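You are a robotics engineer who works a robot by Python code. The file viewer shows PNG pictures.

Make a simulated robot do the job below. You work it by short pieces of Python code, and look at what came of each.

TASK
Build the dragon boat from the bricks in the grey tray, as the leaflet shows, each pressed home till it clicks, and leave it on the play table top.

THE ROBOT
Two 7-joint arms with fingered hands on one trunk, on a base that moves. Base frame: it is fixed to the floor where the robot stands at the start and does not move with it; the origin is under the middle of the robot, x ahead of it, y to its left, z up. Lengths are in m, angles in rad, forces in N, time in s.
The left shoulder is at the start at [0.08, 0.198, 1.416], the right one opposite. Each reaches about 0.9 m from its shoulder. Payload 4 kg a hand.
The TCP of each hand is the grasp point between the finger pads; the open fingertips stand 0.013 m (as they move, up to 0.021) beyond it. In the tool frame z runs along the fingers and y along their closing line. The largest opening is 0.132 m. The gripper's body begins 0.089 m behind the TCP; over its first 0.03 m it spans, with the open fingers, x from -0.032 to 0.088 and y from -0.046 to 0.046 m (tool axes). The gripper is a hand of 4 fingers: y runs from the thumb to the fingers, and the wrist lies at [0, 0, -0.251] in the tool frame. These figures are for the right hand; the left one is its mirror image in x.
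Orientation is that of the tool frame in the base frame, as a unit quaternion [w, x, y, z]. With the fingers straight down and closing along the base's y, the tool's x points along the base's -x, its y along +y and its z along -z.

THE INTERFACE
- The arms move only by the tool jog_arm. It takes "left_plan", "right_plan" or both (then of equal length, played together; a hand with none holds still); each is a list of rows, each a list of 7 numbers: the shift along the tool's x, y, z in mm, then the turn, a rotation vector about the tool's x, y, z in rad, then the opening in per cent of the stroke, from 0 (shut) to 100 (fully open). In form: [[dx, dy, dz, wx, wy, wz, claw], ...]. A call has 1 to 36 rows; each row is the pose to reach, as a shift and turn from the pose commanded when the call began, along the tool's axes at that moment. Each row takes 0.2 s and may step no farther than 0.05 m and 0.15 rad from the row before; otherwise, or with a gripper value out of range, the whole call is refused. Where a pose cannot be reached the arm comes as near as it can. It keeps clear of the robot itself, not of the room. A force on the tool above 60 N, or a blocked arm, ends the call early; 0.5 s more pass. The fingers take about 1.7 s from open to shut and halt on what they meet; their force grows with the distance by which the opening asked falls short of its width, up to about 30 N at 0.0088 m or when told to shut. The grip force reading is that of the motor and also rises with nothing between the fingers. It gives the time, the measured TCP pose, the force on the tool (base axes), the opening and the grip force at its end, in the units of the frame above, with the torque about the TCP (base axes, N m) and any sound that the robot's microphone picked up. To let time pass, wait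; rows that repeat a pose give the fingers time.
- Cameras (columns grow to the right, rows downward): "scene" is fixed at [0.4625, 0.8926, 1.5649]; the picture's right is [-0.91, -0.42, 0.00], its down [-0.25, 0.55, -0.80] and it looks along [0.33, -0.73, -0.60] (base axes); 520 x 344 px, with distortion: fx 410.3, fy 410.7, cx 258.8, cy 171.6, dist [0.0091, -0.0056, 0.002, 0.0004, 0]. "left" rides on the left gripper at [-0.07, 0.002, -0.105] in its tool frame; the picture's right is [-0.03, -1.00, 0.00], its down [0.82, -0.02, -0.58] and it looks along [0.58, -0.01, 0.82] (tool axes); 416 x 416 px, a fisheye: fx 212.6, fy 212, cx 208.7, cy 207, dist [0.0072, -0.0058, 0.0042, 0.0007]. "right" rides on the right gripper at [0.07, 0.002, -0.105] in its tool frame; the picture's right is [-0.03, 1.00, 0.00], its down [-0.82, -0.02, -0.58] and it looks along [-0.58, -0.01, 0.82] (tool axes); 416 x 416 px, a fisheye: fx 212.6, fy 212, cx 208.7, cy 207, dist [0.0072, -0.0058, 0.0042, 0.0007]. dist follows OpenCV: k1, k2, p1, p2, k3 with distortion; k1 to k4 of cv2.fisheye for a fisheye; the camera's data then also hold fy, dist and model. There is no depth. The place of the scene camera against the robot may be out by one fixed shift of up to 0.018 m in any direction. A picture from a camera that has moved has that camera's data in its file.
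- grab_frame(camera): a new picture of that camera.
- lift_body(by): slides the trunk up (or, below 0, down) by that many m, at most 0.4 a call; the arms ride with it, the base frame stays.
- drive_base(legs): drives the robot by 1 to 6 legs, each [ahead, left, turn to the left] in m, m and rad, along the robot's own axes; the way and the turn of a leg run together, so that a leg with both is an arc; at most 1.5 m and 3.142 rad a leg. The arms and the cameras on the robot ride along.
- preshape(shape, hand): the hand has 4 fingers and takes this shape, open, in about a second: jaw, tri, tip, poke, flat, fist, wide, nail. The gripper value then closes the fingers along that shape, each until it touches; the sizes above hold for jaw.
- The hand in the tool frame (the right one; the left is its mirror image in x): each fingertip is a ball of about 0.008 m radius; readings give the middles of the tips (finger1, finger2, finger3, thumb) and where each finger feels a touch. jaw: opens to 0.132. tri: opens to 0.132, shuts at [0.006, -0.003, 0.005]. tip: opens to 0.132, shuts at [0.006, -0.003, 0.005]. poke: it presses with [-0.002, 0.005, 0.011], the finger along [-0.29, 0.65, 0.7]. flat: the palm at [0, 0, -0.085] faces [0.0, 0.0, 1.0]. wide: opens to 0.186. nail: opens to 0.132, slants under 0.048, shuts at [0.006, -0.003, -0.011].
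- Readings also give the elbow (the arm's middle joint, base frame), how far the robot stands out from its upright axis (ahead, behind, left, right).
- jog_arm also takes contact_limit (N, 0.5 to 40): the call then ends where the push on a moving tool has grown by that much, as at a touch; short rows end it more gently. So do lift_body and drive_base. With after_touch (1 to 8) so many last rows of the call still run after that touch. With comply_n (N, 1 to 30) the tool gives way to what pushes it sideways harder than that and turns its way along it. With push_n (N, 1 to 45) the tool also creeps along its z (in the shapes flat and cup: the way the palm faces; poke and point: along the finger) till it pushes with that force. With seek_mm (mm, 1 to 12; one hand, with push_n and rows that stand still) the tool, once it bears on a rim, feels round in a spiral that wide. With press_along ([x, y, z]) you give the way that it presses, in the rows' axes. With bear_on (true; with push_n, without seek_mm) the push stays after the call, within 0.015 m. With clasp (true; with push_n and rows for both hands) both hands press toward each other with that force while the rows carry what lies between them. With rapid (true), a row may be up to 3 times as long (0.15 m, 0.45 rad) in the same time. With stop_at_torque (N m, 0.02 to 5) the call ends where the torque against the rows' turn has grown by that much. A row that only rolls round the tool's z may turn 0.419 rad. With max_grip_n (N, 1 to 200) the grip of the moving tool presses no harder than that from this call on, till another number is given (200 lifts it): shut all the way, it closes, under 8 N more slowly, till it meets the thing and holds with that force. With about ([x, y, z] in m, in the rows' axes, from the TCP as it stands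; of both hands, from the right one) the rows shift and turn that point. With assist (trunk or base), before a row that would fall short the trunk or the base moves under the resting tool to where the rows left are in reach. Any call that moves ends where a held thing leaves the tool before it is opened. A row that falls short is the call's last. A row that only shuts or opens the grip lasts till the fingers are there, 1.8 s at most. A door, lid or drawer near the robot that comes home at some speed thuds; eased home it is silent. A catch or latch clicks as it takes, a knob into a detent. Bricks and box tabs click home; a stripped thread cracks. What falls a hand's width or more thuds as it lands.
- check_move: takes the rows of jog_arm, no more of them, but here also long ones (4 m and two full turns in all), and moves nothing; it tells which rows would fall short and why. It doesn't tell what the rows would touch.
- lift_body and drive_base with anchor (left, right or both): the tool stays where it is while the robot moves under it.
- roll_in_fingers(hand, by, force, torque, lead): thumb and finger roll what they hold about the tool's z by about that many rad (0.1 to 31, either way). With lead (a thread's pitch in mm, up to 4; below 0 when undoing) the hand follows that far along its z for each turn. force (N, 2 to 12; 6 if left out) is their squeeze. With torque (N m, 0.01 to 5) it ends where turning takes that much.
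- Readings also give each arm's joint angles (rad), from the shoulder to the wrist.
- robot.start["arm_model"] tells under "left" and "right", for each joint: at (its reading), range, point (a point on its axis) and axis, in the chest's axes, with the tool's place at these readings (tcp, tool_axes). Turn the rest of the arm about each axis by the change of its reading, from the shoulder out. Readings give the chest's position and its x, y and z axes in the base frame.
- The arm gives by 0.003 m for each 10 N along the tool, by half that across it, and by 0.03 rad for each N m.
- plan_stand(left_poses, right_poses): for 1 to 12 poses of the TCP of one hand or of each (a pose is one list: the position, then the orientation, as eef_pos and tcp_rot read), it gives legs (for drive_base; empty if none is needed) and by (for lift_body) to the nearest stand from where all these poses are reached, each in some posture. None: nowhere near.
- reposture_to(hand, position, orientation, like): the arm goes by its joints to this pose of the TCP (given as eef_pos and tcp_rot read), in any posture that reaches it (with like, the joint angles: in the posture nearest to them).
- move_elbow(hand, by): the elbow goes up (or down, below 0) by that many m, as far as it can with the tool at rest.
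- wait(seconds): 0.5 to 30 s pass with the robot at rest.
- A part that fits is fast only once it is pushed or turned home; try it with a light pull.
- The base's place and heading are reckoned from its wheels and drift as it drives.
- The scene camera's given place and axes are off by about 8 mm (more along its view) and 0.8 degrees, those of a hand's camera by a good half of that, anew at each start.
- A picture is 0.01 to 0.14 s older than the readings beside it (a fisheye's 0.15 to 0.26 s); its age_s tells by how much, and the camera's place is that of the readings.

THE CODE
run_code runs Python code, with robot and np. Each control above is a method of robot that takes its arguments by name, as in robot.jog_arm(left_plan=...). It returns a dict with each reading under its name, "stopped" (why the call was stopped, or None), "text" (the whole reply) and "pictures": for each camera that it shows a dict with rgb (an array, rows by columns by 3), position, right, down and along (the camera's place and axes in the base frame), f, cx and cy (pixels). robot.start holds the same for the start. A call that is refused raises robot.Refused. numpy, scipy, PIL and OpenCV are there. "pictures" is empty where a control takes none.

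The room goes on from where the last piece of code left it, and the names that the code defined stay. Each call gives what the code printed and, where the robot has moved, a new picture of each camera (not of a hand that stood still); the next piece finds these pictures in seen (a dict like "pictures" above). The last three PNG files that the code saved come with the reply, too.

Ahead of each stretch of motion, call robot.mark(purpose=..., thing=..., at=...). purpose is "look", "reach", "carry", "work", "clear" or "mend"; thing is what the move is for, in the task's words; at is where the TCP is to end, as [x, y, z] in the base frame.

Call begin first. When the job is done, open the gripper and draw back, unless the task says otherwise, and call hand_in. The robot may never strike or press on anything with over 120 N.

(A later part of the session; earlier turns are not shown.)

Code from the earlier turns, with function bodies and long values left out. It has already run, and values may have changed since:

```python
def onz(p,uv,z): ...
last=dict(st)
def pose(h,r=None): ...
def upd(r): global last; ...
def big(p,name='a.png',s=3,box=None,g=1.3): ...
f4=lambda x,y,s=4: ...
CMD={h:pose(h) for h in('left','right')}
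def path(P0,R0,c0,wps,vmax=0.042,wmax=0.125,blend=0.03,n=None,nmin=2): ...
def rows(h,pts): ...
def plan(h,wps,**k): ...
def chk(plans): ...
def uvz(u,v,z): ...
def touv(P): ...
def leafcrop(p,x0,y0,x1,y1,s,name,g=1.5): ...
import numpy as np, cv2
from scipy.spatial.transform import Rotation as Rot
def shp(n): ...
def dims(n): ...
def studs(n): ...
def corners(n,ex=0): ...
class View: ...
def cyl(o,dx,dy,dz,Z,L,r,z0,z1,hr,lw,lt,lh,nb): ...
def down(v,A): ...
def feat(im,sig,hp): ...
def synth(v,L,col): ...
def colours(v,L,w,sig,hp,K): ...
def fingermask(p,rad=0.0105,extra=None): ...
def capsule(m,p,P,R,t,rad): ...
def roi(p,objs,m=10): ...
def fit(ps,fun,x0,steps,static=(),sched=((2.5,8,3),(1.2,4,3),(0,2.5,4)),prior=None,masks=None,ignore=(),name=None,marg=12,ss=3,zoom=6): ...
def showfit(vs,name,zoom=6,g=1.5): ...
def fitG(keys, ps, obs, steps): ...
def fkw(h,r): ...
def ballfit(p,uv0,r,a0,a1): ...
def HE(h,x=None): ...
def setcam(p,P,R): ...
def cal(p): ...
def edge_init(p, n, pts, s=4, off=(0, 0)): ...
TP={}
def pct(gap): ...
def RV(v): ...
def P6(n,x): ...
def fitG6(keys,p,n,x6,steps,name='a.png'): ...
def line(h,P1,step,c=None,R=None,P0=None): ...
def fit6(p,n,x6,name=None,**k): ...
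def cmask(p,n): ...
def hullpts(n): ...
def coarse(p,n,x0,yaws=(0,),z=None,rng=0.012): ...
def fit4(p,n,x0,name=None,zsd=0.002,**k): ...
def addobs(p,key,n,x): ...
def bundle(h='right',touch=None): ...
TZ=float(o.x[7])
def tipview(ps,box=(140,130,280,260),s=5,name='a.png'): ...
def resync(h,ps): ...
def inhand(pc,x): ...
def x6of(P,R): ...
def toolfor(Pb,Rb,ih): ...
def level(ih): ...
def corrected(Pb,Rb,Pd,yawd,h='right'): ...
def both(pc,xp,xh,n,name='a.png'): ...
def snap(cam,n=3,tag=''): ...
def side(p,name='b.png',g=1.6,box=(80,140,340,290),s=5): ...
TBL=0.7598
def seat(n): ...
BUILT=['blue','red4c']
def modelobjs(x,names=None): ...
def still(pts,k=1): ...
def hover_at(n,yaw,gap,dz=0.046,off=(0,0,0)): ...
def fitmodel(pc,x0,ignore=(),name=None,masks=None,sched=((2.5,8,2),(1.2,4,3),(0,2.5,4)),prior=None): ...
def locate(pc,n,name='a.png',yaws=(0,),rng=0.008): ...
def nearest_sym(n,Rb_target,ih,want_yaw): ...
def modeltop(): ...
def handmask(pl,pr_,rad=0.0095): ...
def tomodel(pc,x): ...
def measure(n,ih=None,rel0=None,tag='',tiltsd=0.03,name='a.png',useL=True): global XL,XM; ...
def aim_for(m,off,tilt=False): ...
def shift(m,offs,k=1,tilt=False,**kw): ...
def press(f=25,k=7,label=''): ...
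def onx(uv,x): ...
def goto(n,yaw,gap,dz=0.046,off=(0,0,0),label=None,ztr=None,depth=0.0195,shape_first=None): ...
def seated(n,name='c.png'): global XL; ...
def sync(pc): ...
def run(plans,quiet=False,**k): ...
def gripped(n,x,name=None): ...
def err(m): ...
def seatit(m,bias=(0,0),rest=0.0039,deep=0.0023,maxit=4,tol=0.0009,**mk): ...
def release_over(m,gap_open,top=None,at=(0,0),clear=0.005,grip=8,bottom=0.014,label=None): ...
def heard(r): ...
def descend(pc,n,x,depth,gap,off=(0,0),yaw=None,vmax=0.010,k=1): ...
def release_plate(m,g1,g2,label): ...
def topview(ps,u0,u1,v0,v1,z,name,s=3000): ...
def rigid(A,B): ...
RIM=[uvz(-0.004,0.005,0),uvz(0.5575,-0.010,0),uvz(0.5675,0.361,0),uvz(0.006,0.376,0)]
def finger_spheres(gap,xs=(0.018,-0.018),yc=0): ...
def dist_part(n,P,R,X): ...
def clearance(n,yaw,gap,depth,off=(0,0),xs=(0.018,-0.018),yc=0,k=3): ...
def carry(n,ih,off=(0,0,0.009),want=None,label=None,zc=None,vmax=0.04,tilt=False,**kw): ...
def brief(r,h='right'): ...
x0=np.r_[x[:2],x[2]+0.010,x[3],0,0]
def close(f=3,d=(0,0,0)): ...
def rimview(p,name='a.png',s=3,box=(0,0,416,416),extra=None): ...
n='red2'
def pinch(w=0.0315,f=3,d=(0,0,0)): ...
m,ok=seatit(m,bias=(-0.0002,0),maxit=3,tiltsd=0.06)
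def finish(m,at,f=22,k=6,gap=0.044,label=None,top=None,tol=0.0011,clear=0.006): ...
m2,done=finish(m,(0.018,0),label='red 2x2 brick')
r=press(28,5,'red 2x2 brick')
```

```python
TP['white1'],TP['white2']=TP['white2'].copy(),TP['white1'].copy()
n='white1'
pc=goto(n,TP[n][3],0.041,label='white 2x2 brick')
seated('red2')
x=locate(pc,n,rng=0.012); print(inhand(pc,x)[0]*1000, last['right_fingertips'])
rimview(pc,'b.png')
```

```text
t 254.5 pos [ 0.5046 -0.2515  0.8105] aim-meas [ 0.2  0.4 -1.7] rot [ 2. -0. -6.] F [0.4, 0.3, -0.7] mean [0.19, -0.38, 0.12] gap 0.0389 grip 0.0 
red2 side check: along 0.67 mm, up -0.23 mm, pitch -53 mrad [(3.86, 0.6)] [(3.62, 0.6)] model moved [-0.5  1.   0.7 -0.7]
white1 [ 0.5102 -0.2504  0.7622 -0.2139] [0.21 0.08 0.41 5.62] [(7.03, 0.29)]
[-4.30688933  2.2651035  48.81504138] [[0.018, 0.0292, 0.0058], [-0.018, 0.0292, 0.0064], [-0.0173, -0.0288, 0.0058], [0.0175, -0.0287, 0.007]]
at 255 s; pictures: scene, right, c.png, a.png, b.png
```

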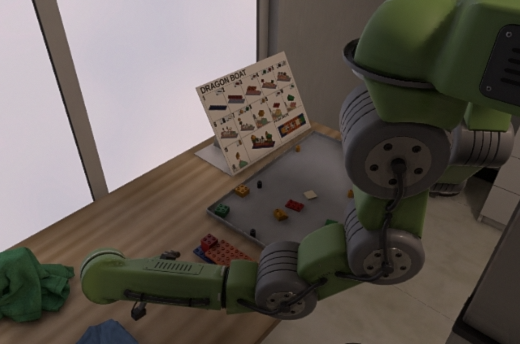

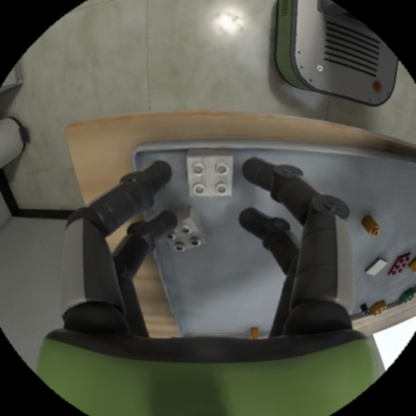

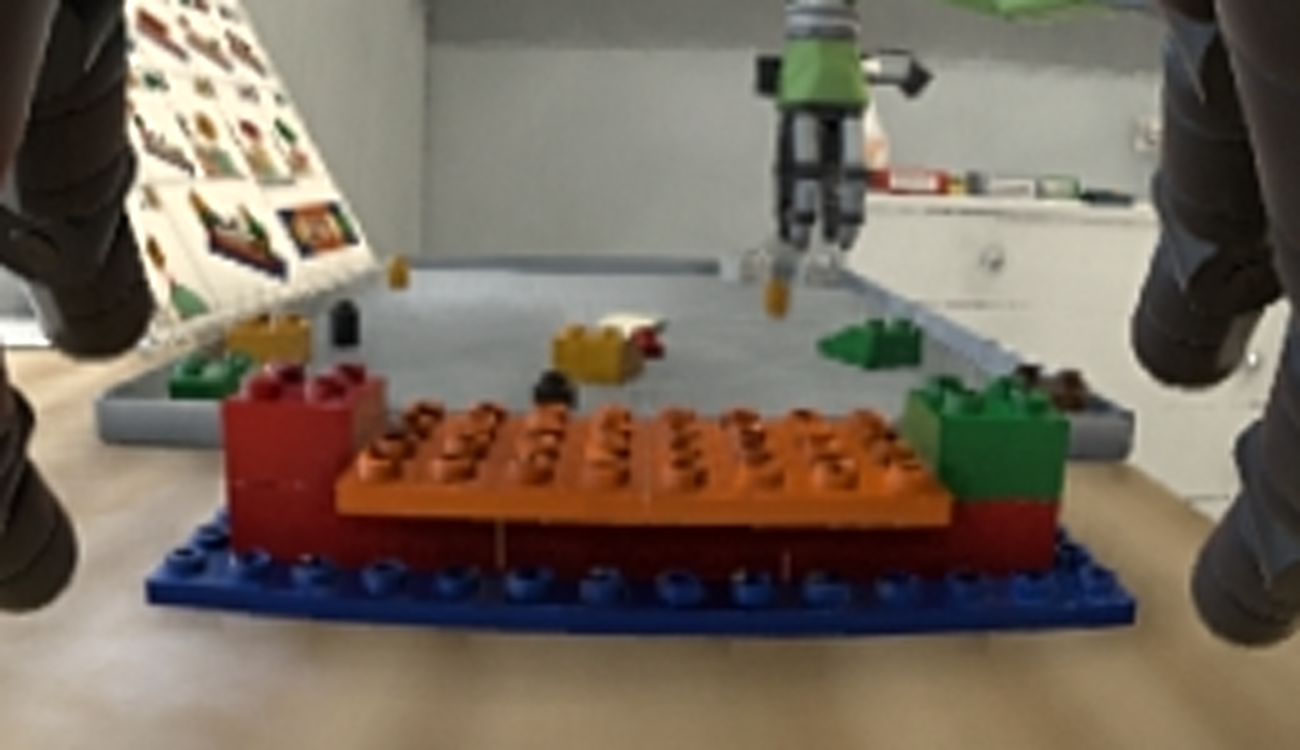

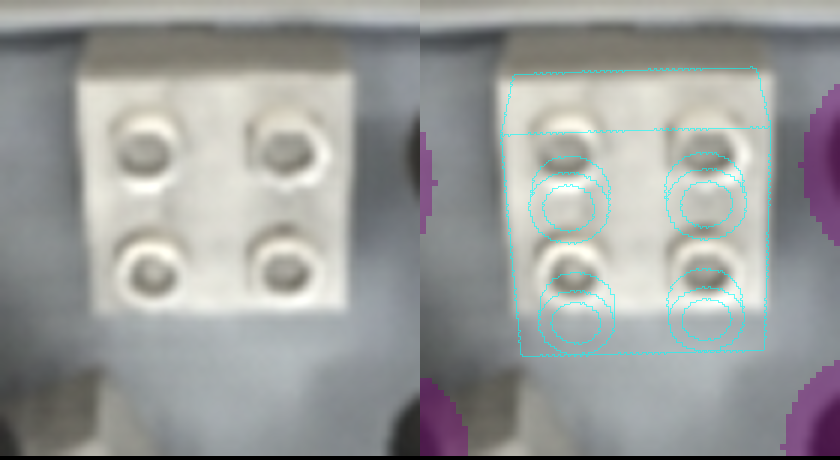

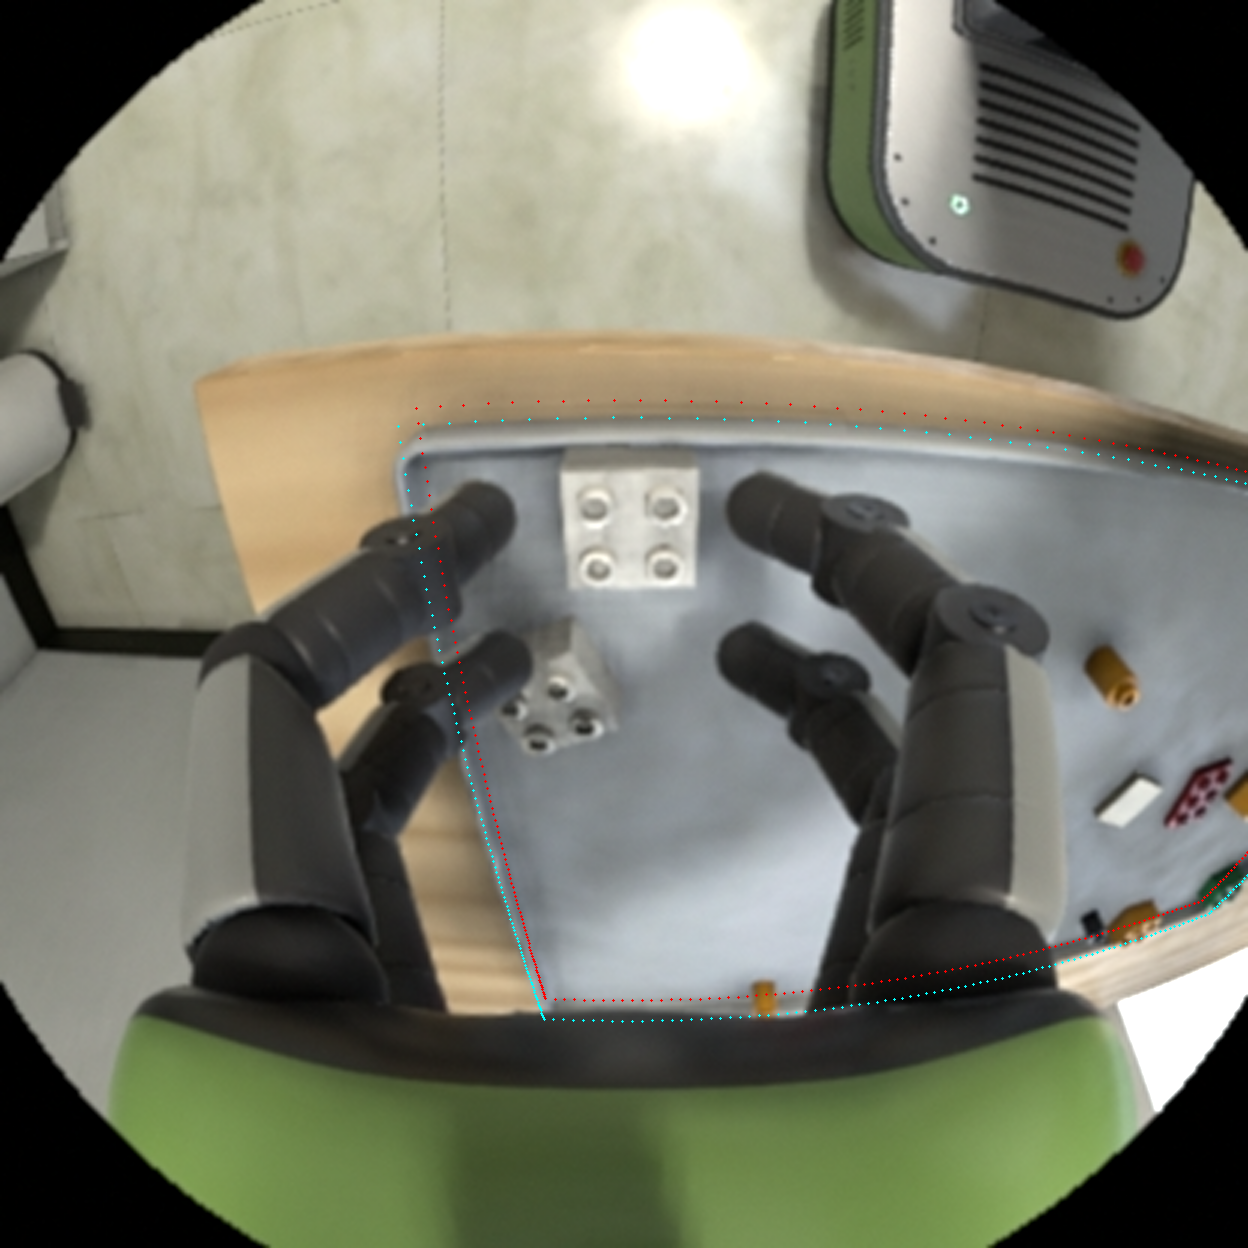

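```python
def from_studs(p,n,pix,s=3):
    """start pose from the pixels of the stud tops"""
    X=np.array([onz(p,(np.array(q)+.5)/s-.5,TZ+dims(n)[2]+0.0044) for q in pix]); c=X.mean(0); d=X[1]-X[0]
    return np.array([c[0],c[1],TZ,np.arctan2(d[1],d[0])])
x0=from_studs(pc,'white1',[(595,507),(597,569),(665,567),(666,506)]); print(x0)
x=fit4(pc,'white1',x0,'a.png'); print(inhand(pc,x)[0]*1000)
x0=from_studs(pc,'white2',[(558,688),(586,724),(538,743),(514,709)]); print(x0)
xw2=fit4(pc,'white2',x0,'c.png'); print(inhand(pc,xw2)[0]*1000)
big(pc) if False else None
rimview(pc,'b.png',s=8,box=(120,125,300,260))
```

```text
Traceback (most recent call last):
  File "code131", line 5, in <module>
    x0=from_studs(pc,'white1',[(595,507),(597,569),(665,567),(666,506)]); print(x0)
  File "code131", line 4, in from_studs
    return np.array([c[0],c[1],TZ,np.arctan2(d[1],d[0])])
                          ~^^^
IndexError: index 1 is out of bounds for axis 0 with size 1
at 255 s; pictures: none, as the robot has not moved
```

```python
def from_studs(p,n,pix,s=3):
    X=np.array([np.ravel(onz(p,(np.array(q)+.5)/s-.5,TZ+dims(n)[2]+0.0044)) for q in pix]); c=X.mean(0); d=X[1]-X[0]
    return np.array([c[0],c[1],TZ,np.arctan2(d[1],d[0])])
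x0=from_studs(pc,'white1',[(595,507),(597,569),(665,567),(666,506)]); print(x0)
x=fit4(pc,'white1',x0,'a.png'); print(inhand(pc,x)[0]*1000)
x0=from_studs(pc,'white2',[(558,688),(586,724),(538,743),(514,709)]); print(x0)
xw2=fit4(pc,'white2',x0,'c.png'); print(inhand(pc,xw2)[0]*1000)
rimview(pc,'b.png',s=8,box=(120,125,300,260))
```

```text
[ 0.50282472 -0.24863516  0.76282143 -0.2417393 ]
white1 [ 0.5026 -0.2487  0.764  -0.2233] [0.09 0.03 0.17 2.16] [(5.05, 0.7)]
[ 3.44451614  2.28076399 47.00701788]
[ 0.55288346 -0.28515561  0.76282143  0.22975512]
white2 [ 0.5502 -0.2846  0.7666  0.2047] [0.21 0.09 0.23 3.76] [(3.53, 0.7)]
[-50.86038894 -22.46172586  44.51255076]
at 255 s; pictures: a.png, c.png, b.png
```

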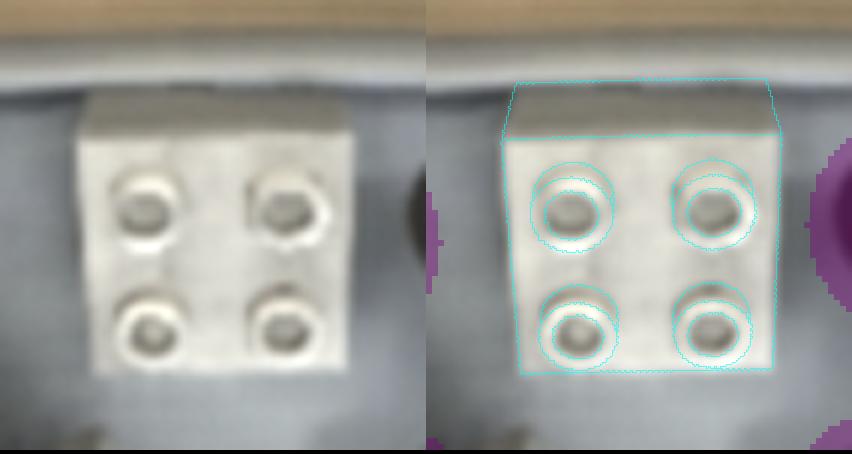

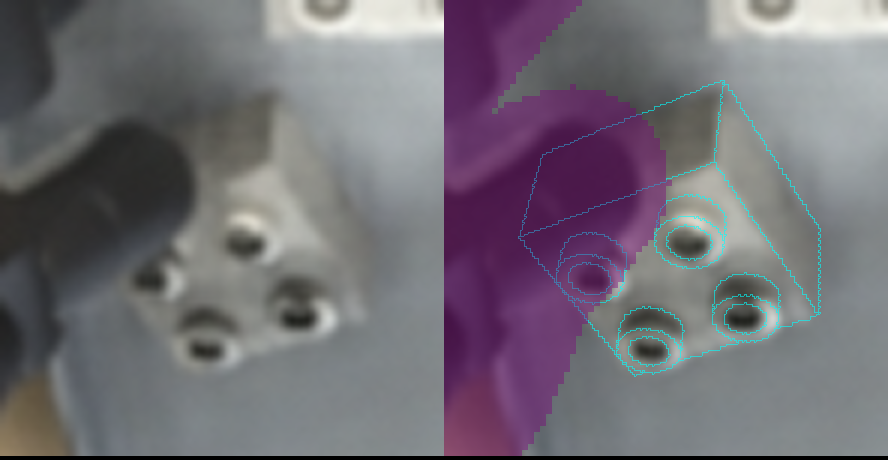

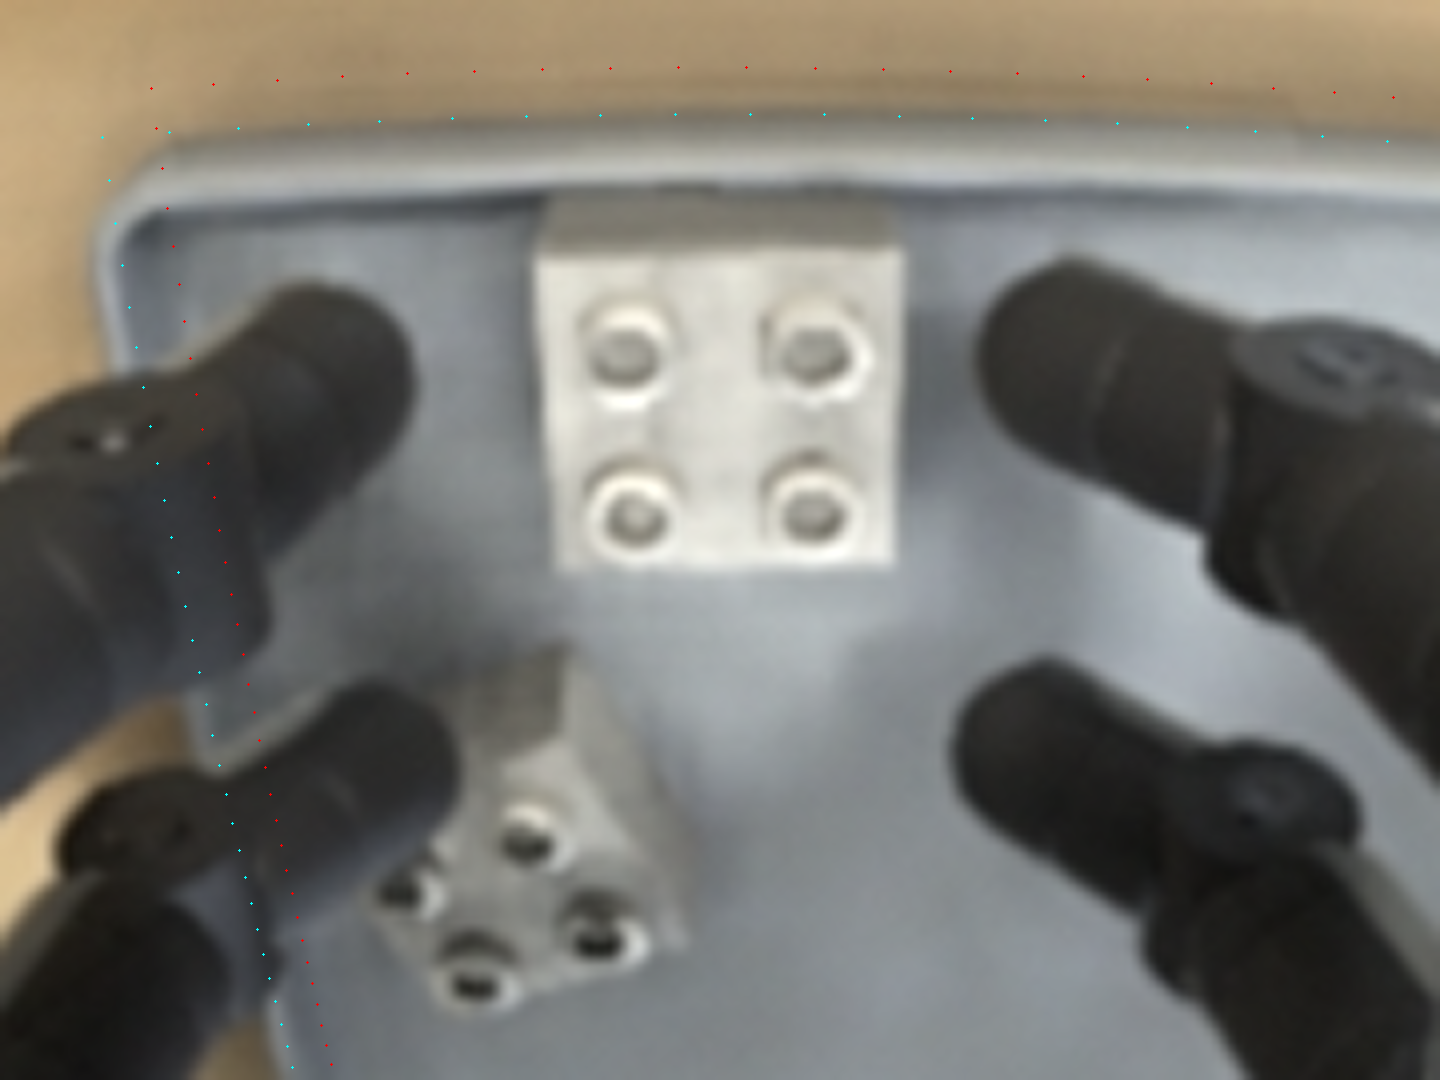

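```python
P_,R_=pc['tool']
def bp(q,z_,s=8,o=(120,125)): return np.ravel(onz(pc,(np.array(q)+.5)/s-.5+o,z_))
for q in [(300,205),(700,186),(1100,190),(1400,205)]:
    print('inner top',[((bp(q,TZ+h_)-P_)@R_*1000).round(1) for h_ in (0.012,0.015)],bp(q,TZ+0.015).round(4))
for q in [(300,128),(700,112),(1100,116)]:
    print('outer bottom',((bp(q,TBL)-P_)@R_*1000).round(1))
for q in [(118,270),(135,370),(285,1020)]:
    print('right rim inner top',((bp(q,TZ+0.015)-P_)@R_*1000).round(1),bp(q,TZ+0.015).round(4))
print([((np.r_[c_[:2],TZ]-P_)@R_*1000).round(1) for c_ in RIM])
```

```text
inner top [array([ 22.2, -35.1,  36.3]), array([ 23.3, -34.3,  33.3])] [ 0.4753 -0.28    0.7778]
inner top [array([22.2,  0.8, 36.2]), array([23.3,  0.9, 33.2])] [ 0.4829 -0.2457  0.7778]
inner top [array([21.6, 36.5, 36.1]), array([22.7, 35.8, 33.1])] [ 0.4911 -0.2117  0.7778]
inner top [array([21.1, 65.6, 36. ]), array([22.2, 64.3, 33. ])] [ 0.4978 -0.184   0.7778]
outer bottom [ 25.  -38.1  51.3]
outer bottom [24.5  0.9 51.2]
outer bottom [24.  39.5 51.1]
right rim inner top [ 18.3 -52.4  33.3] [ 0.4762 -0.2988  0.7778]
right rim inner top [  8.1 -52.7  33.3] [ 0.4862 -0.3013  0.7778]
right rim inner top [-80.6 -53.9  33.4] [ 0.5724 -0.3217  0.7778]
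[array([ 31.3, -51.6,  48.3]), array([ 16.5, 510.9,  46.9]), array([-354.5,  501.3,   47. ]), array([-339.7,  -61.2,   48.5])]
at 255 s; pictures: none, as the robot has not moved
```

```python
TP['white1']=x.copy(); TP['white2']=np.array([0.5520,-0.2852,TZ,0.2047])
a_=np.array([0.4753,-0.28,0]); b_=RIM[1].copy(); d_=(b_-a_)/np.linalg.norm(b_-a_)
RIM[0]=a_-d_*0.0185; print(RIM[0], 'check',np.cross(d_,np.array([0.4978,-0.184,0])-a_)[2])
for o in (0.008,0.010,0.012,0.014,0.018):
    print(o,[clearance('white1',x[3],g_,0.020,off=(o,0),k=3) for g_ in(0.040,0.025)])
```

```text
[ 0.47105462 -0.2980063   0.        ] check 0.00013055442736752826
0.008 [[('rim0', 0.6), ('white2', 4.6), ('rim3', 8.8)], [('rim0', 0.6), ('white2', 1.5), ('rim3', 13.1)]]
0.01 [[('rim0', 2.6), ('white2', 2.7), ('rim3', 8.8)], [('white2', -0.4), ('rim0', 2.6), ('rim3', 13.1)]]
0.012 [[('white2', 0.9), ('rim0', 4.6), ('rim3', 8.9)], [('white2', -2.2), ('rim0', 4.6), ('rim3', 13.2)]]
0.014 [[('white2', -0.9), ('rim0', 6.6), ('rim3', 8.9)], [('white2', -4.0), ('rim0', 6.6), ('rim3', 13.2)]]
0.018 [[('white2', -4.5), ('rim3', 8.9), ('rim0', 10.6)], [('white2', -7.7), ('rim0', 10.6), ('rim3', 13.3)]]
at 255 s; pictures: none, as the robot has not moved
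```

```python
def pinch(w=0.0315,f=3,d=(0,0,0),short=0.0070):
    P,R=CMD['right']; P=P+R@np.array(d); r=run({'right':[(P,R,pct(w-short))]*2},max_grip_n=f); print('   tips',r['right_fingertips']); return r
r=descend(pc,n,x,0.0205,0.041,off=(0.0108,0),k=2,vmax=0.008)
pc2=cal(snap('right',3,'white1 down')); x2=fit4(pc2,n,x,'a.png'); print(inhand(pc2,x2)[0]*1000, r['right_fingertips'])
rimview(pc2,'b.png',s=6,box=(120,125,300,280))
```

```text
t 256.2 pos [ 0.5143 -0.2516  0.7824] aim-meas [-1.6  0.9 -0. ] rot [-0. -2. -2.] F [0.2, -0.4, -0.4] mean [0.08, 0.5, -0.2] gap 0.0389 grip 0.2 
white1 [ 0.5026 -0.2501  0.7636 -0.2222] [0.06 0.02 0.1  1.33] [(4.44, 0.73)]
[11.60057174 -1.05089183 18.88491266] [[0.018, 0.0292, 0.0058], [-0.018, 0.0292, 0.0064], [-0.0173, -0.0288, 0.0058], [0.0175, -0.0287, 0.007]]
at 256 s; pictures: scene, right, a.png, b.png
```

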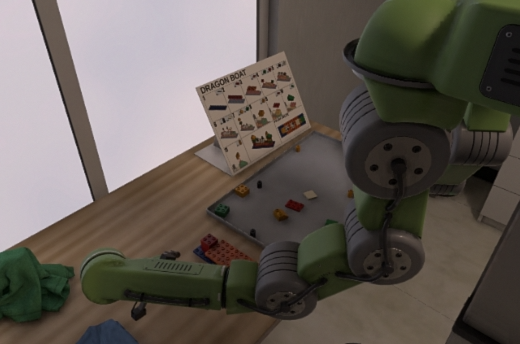

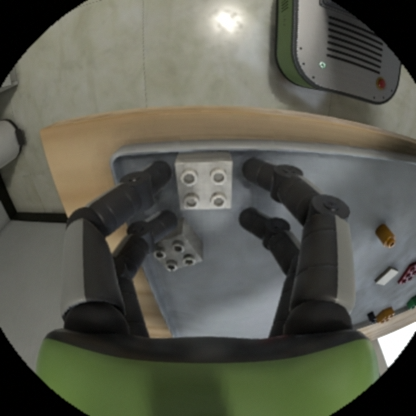

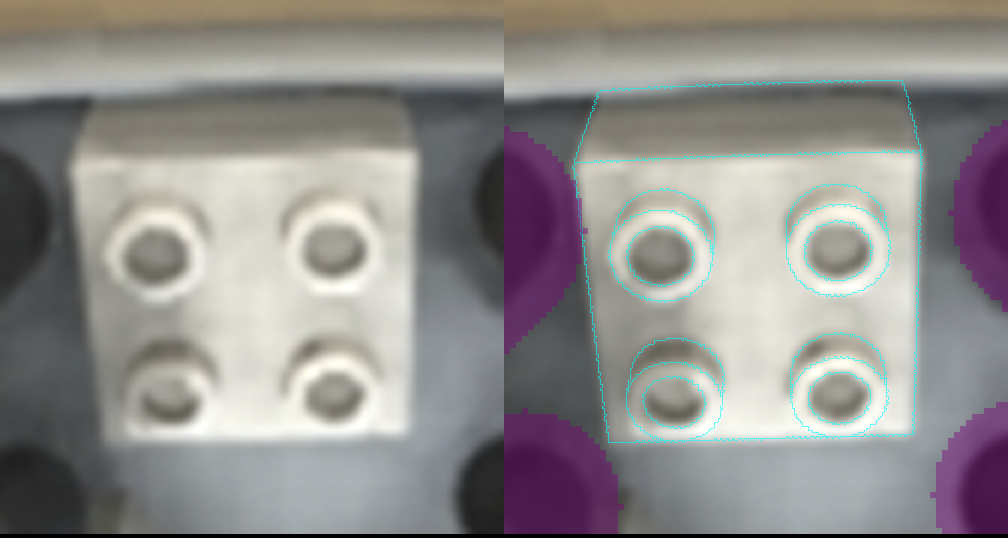

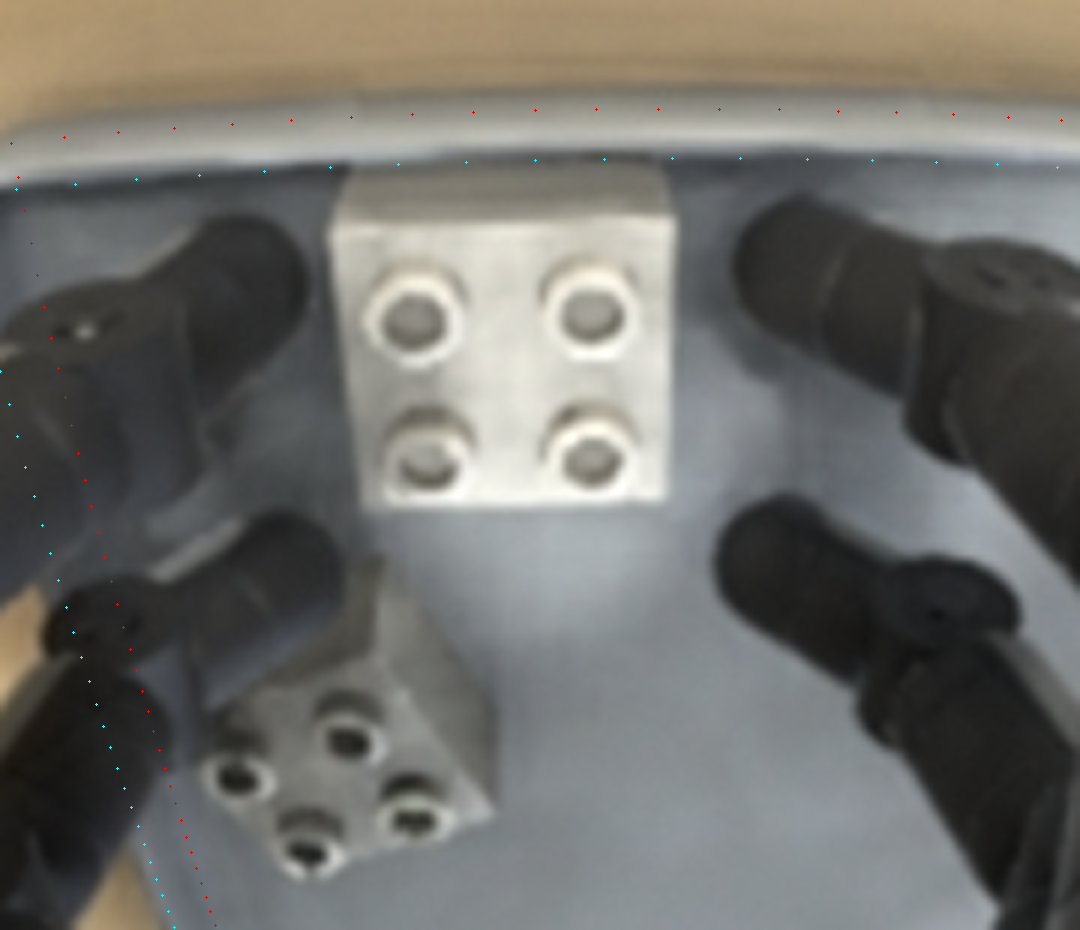

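```python
r=pinch(d=(0.0006,0,-0.0007))
ih=gripped(n,x2,'a.png'); print(Rot.from_matrix(ih[1]).as_euler('xyz'))
```

```text
t 257.4 pos [ 0.5142 -0.2516  0.7825] aim-meas [-2.1  1.   0.6] rot [ 2. -2. -2.] F [-0.1, 0.6, -0.5] mean None gap 0.0273 grip 2.7 
   | right_touch: [[0.0192, 0.0153, 0.0049], -, -, [0.0182, -0.015, 0.0053]]
   tips [[0.0174, 0.022, 0.0046], [-0.0181, 0.0161, 0.0037], [-0.0175, -0.0178, 0.004], [0.0187, -0.0208, 0.0051]]
white1 [ 0.5032 -0.2484  0.764  -0.245   0.0012  0.0095] [0.14 0.1  0.18 1.92 3.79 3.32] [(5.94, 0.64)]
   in hand [11.3  0.8 18.5]
[-3.14028132 -0.00772106 -3.12428266]
at 257 s; pictures: scene, right, a.png
```

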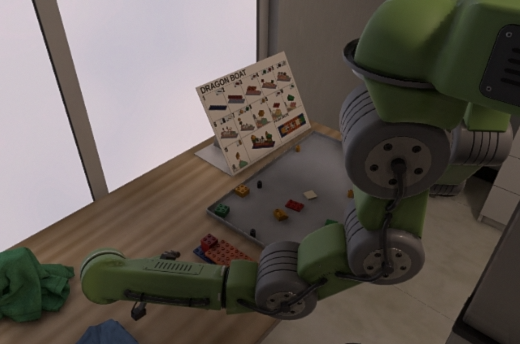

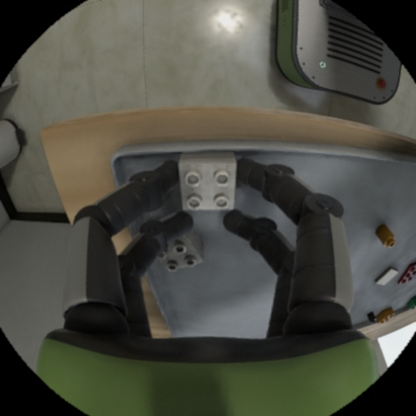

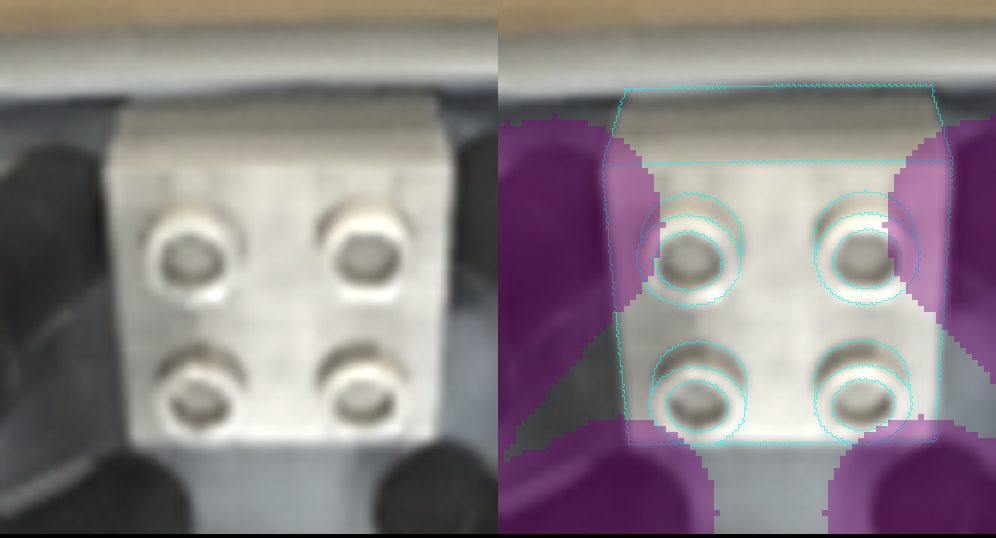

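```python
r,ih=carry(n,(ih[0]+np.array([-0.0004,0,0.001]),ih[1]),off=(0.004,0,0.012),label='white 2x2 brick',vmax=0.045)
print(r['right_fingertips'])
m=measure(n,ih,tiltsd=0.06)
side(m['pl'])
```

```text
t 262.5 pos [0.849  0.2905 0.8241] aim-meas [-1.   0.1 -0.8] rot [-0. -2. -1.] F [0.2, 0.2, -0.4] mean [-0.09, 0.23, 0.22] gap 0.0265 grip 3.0 
   | right_touch: [[0.0192, 0.0169, 0.0053], -, -, [0.0185, -0.0146, 0.0046]]
[[0.0183, 0.0214, 0.0052], [-0.0181, 0.0161, 0.0037], [-0.0181, -0.017, 0.0045], [0.0187, -0.0208, 0.0051]]
model R [ 7.9480e-01  3.0380e-01  7.5880e-01  2.8836e+00 -7.0000e-04 -2.4000e-03] [(2.43, 0.73)] L-R mm [-1.1  0.  -0.1 -0.8] [(3.68, 0.6)]
white1 off seat mm: right only [ 3.   -0.29 13.46] [  4.  10. -23.]  both [ 2.94 -0.28 13.34] yaw,tilt mrad [  4.  11. -23.] sd [0.06 0.06 0.08 1.4  2.65 1.79] [(3.01, 0.83), (4.69, 0.7)]
   in hand [10.6  0.3 19.6]
at 263 s; pictures: scene, right, a.png, b.png
```

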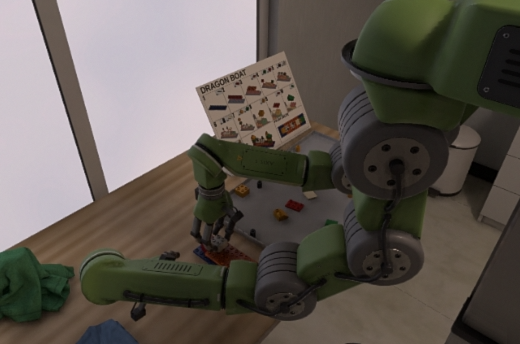

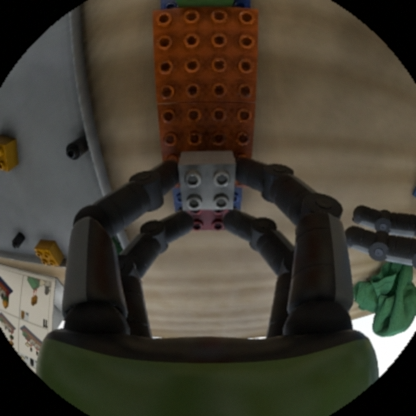

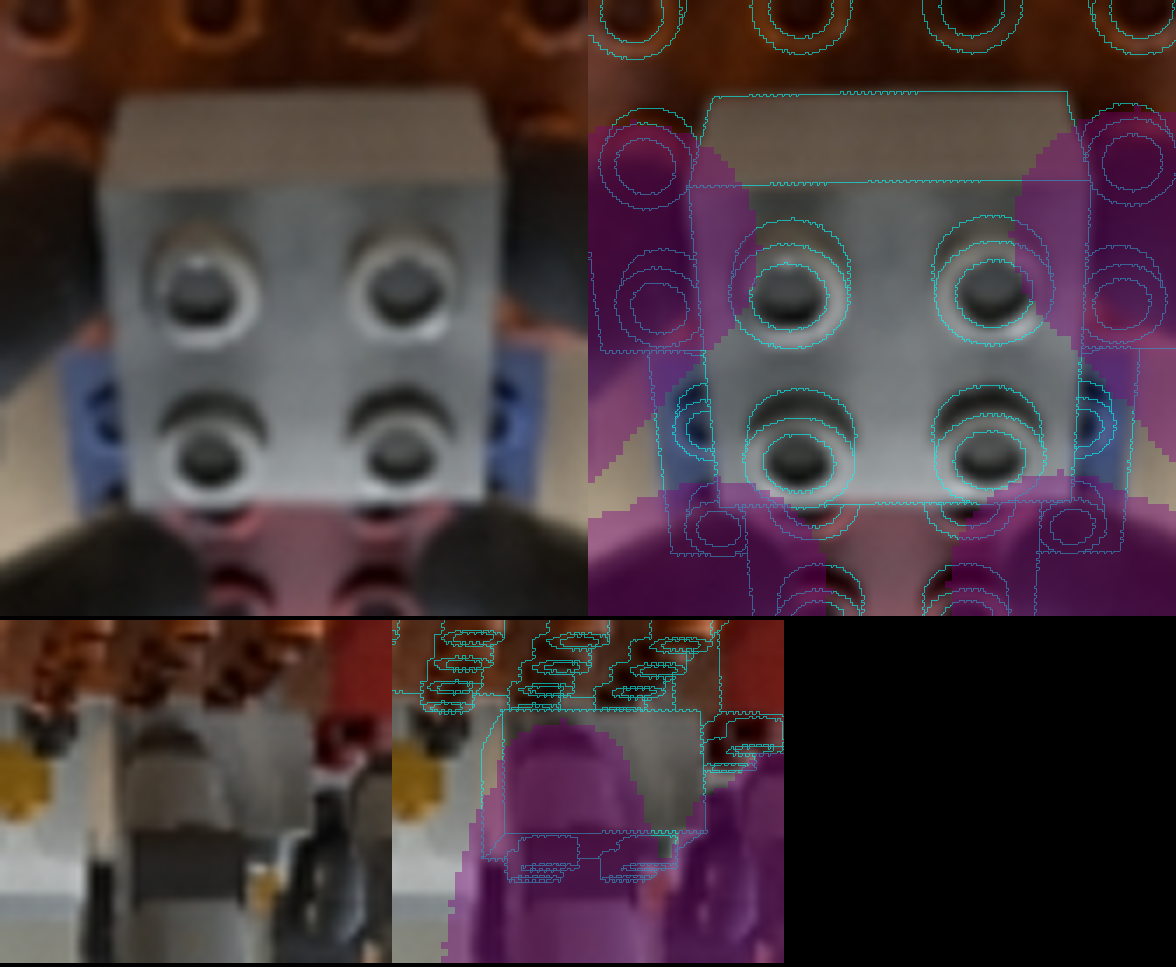

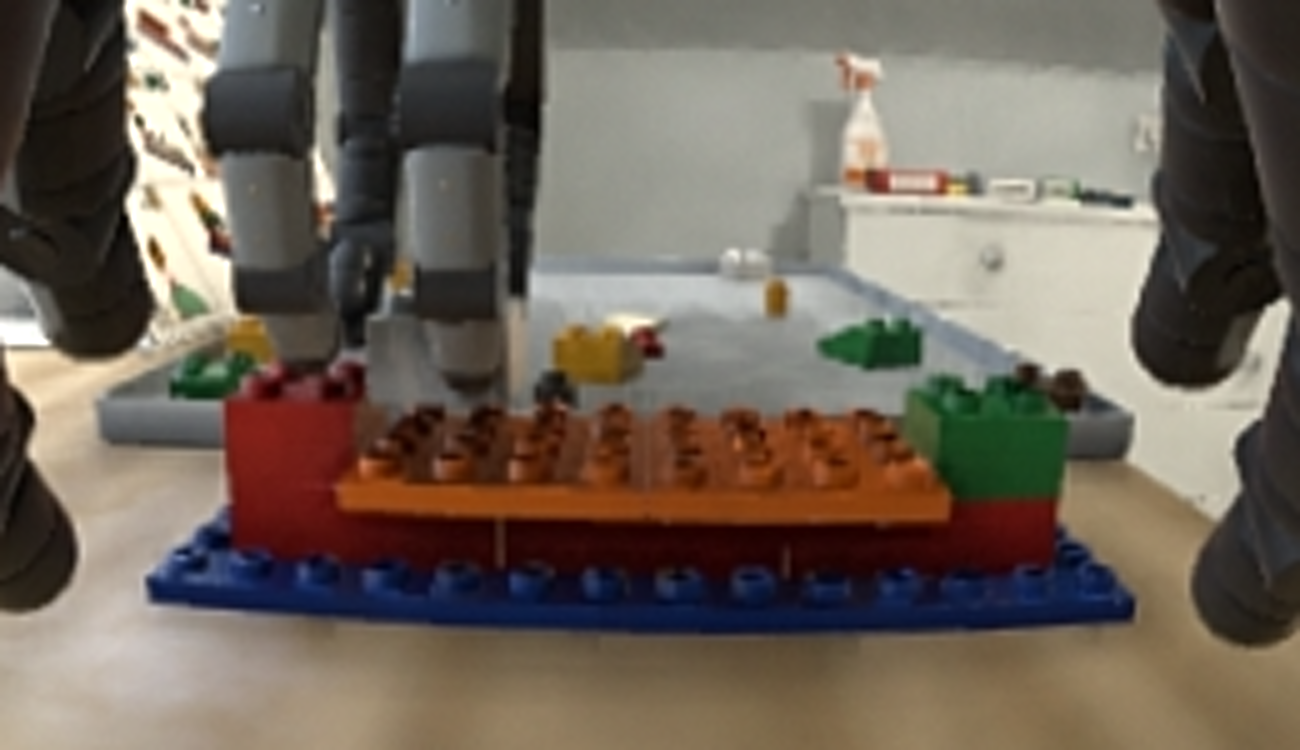

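```python
m,ok=seatit(m,bias=(0.0002,0),maxit=1,tiltsd=0.06)
print(ok,err(m),last['right_fingertips'])
side(m['pl'])
```

```text
t 263.6 pos [0.8513 0.2908 0.8164] aim-meas [-1.2 -1.  -1.1] rot [ 0.  0. -6.] F [0.5, -0.8, 1.8] mean [0.22, -0.24, 1.24] gap 0.0266 grip 2.3 
   | right_touch: [[0.0192, 0.0157, 0.0043], [-0.0172, 0.013, 0.0088], [-0.0177, -0.0138, 0.0083], [0.0183, -0.0145, 0.0048]]
model R [ 7.9580e-01  3.0540e-01  7.5900e-01  2.8855e+00 -3.3000e-03 -8.0000e-04] [(2.39, 0.76)] L-R mm [-1.7 -1.  -0.1  3.3] [(3.52, 0.58)]
white1 off seat mm: right only [1.76 0.07 6.11] [  3.   5. -19.]  both [1.51 0.16 5.69] yaw,tilt mrad [  2.   9. -19.] sd [0.06 0.06 0.08 1.43 2.8  1.93] [(3.05, 0.81), (3.83, 0.76)]
   in hand [10.5  0.3 19.8]
False (array([0.00150787, 0.00016044, 0.00569388]), np.float64(3.175564571454715e-05)) [[0.0183, 0.0214, 0.0052], [-0.0178, 0.0179, 0.0037], [-0.0182, -0.0178, 0.0046], [0.0187, -0.0208, 0.0051]]
at 264 s; pictures: scene, right, b.png
```

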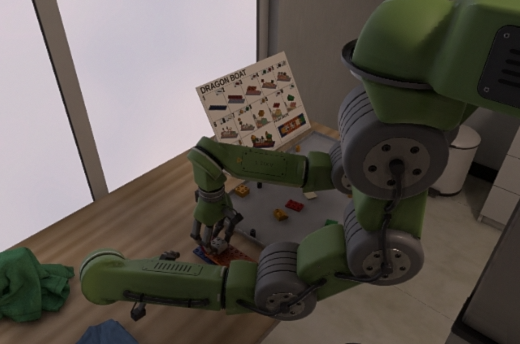

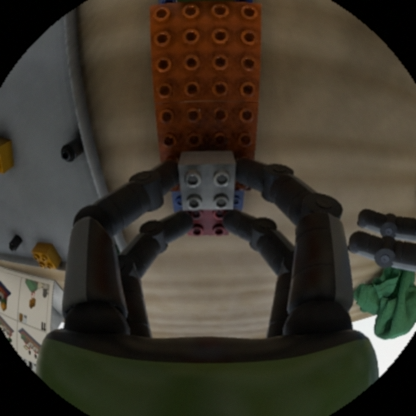

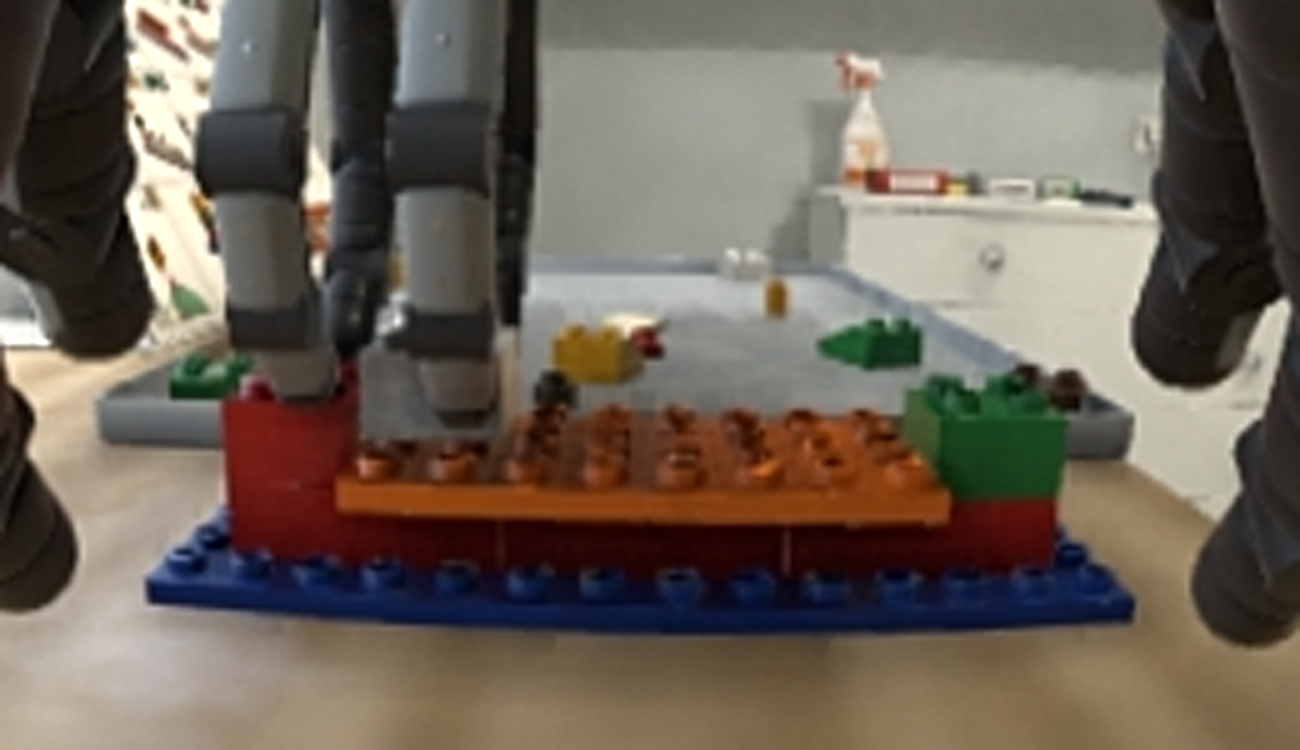

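```python
shift(m,[(0.0011,0.0001,0.0075),(0.0001,0.00005,0.0078),(0.0000,0,0.0060),(0,0,0.0040),(0,0,0.0022)],2)
m=measure(n,m['ih'],tiltsd=0.06); print(err(m),last['right_fingertips']); side(m['pl'])
```

```text
t 265.1 pos [0.8513 0.2892 0.8148] aim-meas [ 0.3  0.4 -3. ] rot [-1.  6.  1.] F [-0.9, -0.1, 6.8] mean [-0.48, -0.73, 7.22] gap 0.0271 grip 3.1 
   | right_touch: [[0.0189, 0.0153, 0.0054], [-0.0177, 0.0146, 0.011], [-0.0194, -0.0156, 0.0101], [0.0175, -0.0146, 0.0048]]
model R [ 7.9580e-01  3.0470e-01  7.5850e-01  2.8848e+00 -6.0000e-04 -2.8000e-03] [(2.44, 0.74)] L-R mm [-1.5 -0.8  0.2  1.1] [(3.35, 0.61)]
white1 off seat mm: right only [ 0.28 -0.11  4.69] [ -4.   8. -15.]  both [ 0.19 -0.14  4.56] yaw,tilt mrad [ -4.   6. -15.] sd [0.07 0.06 0.09 1.39 2.65 1.92] [(2.96, 0.84), (4.27, 0.7)]
   in hand [10.6  0.4 19.4]
(array([ 0.00018886, -0.00013662,  0.00456058]), np.float64(6.910282744381785e-05)) [[0.0183, 0.0214, 0.0052], [-0.0177, 0.0181, 0.0025], [-0.0181, -0.0174, 0.0035], [0.0187, -0.0208, 0.0051]]
at 265 s; pictures: scene, a.png, b.png
```

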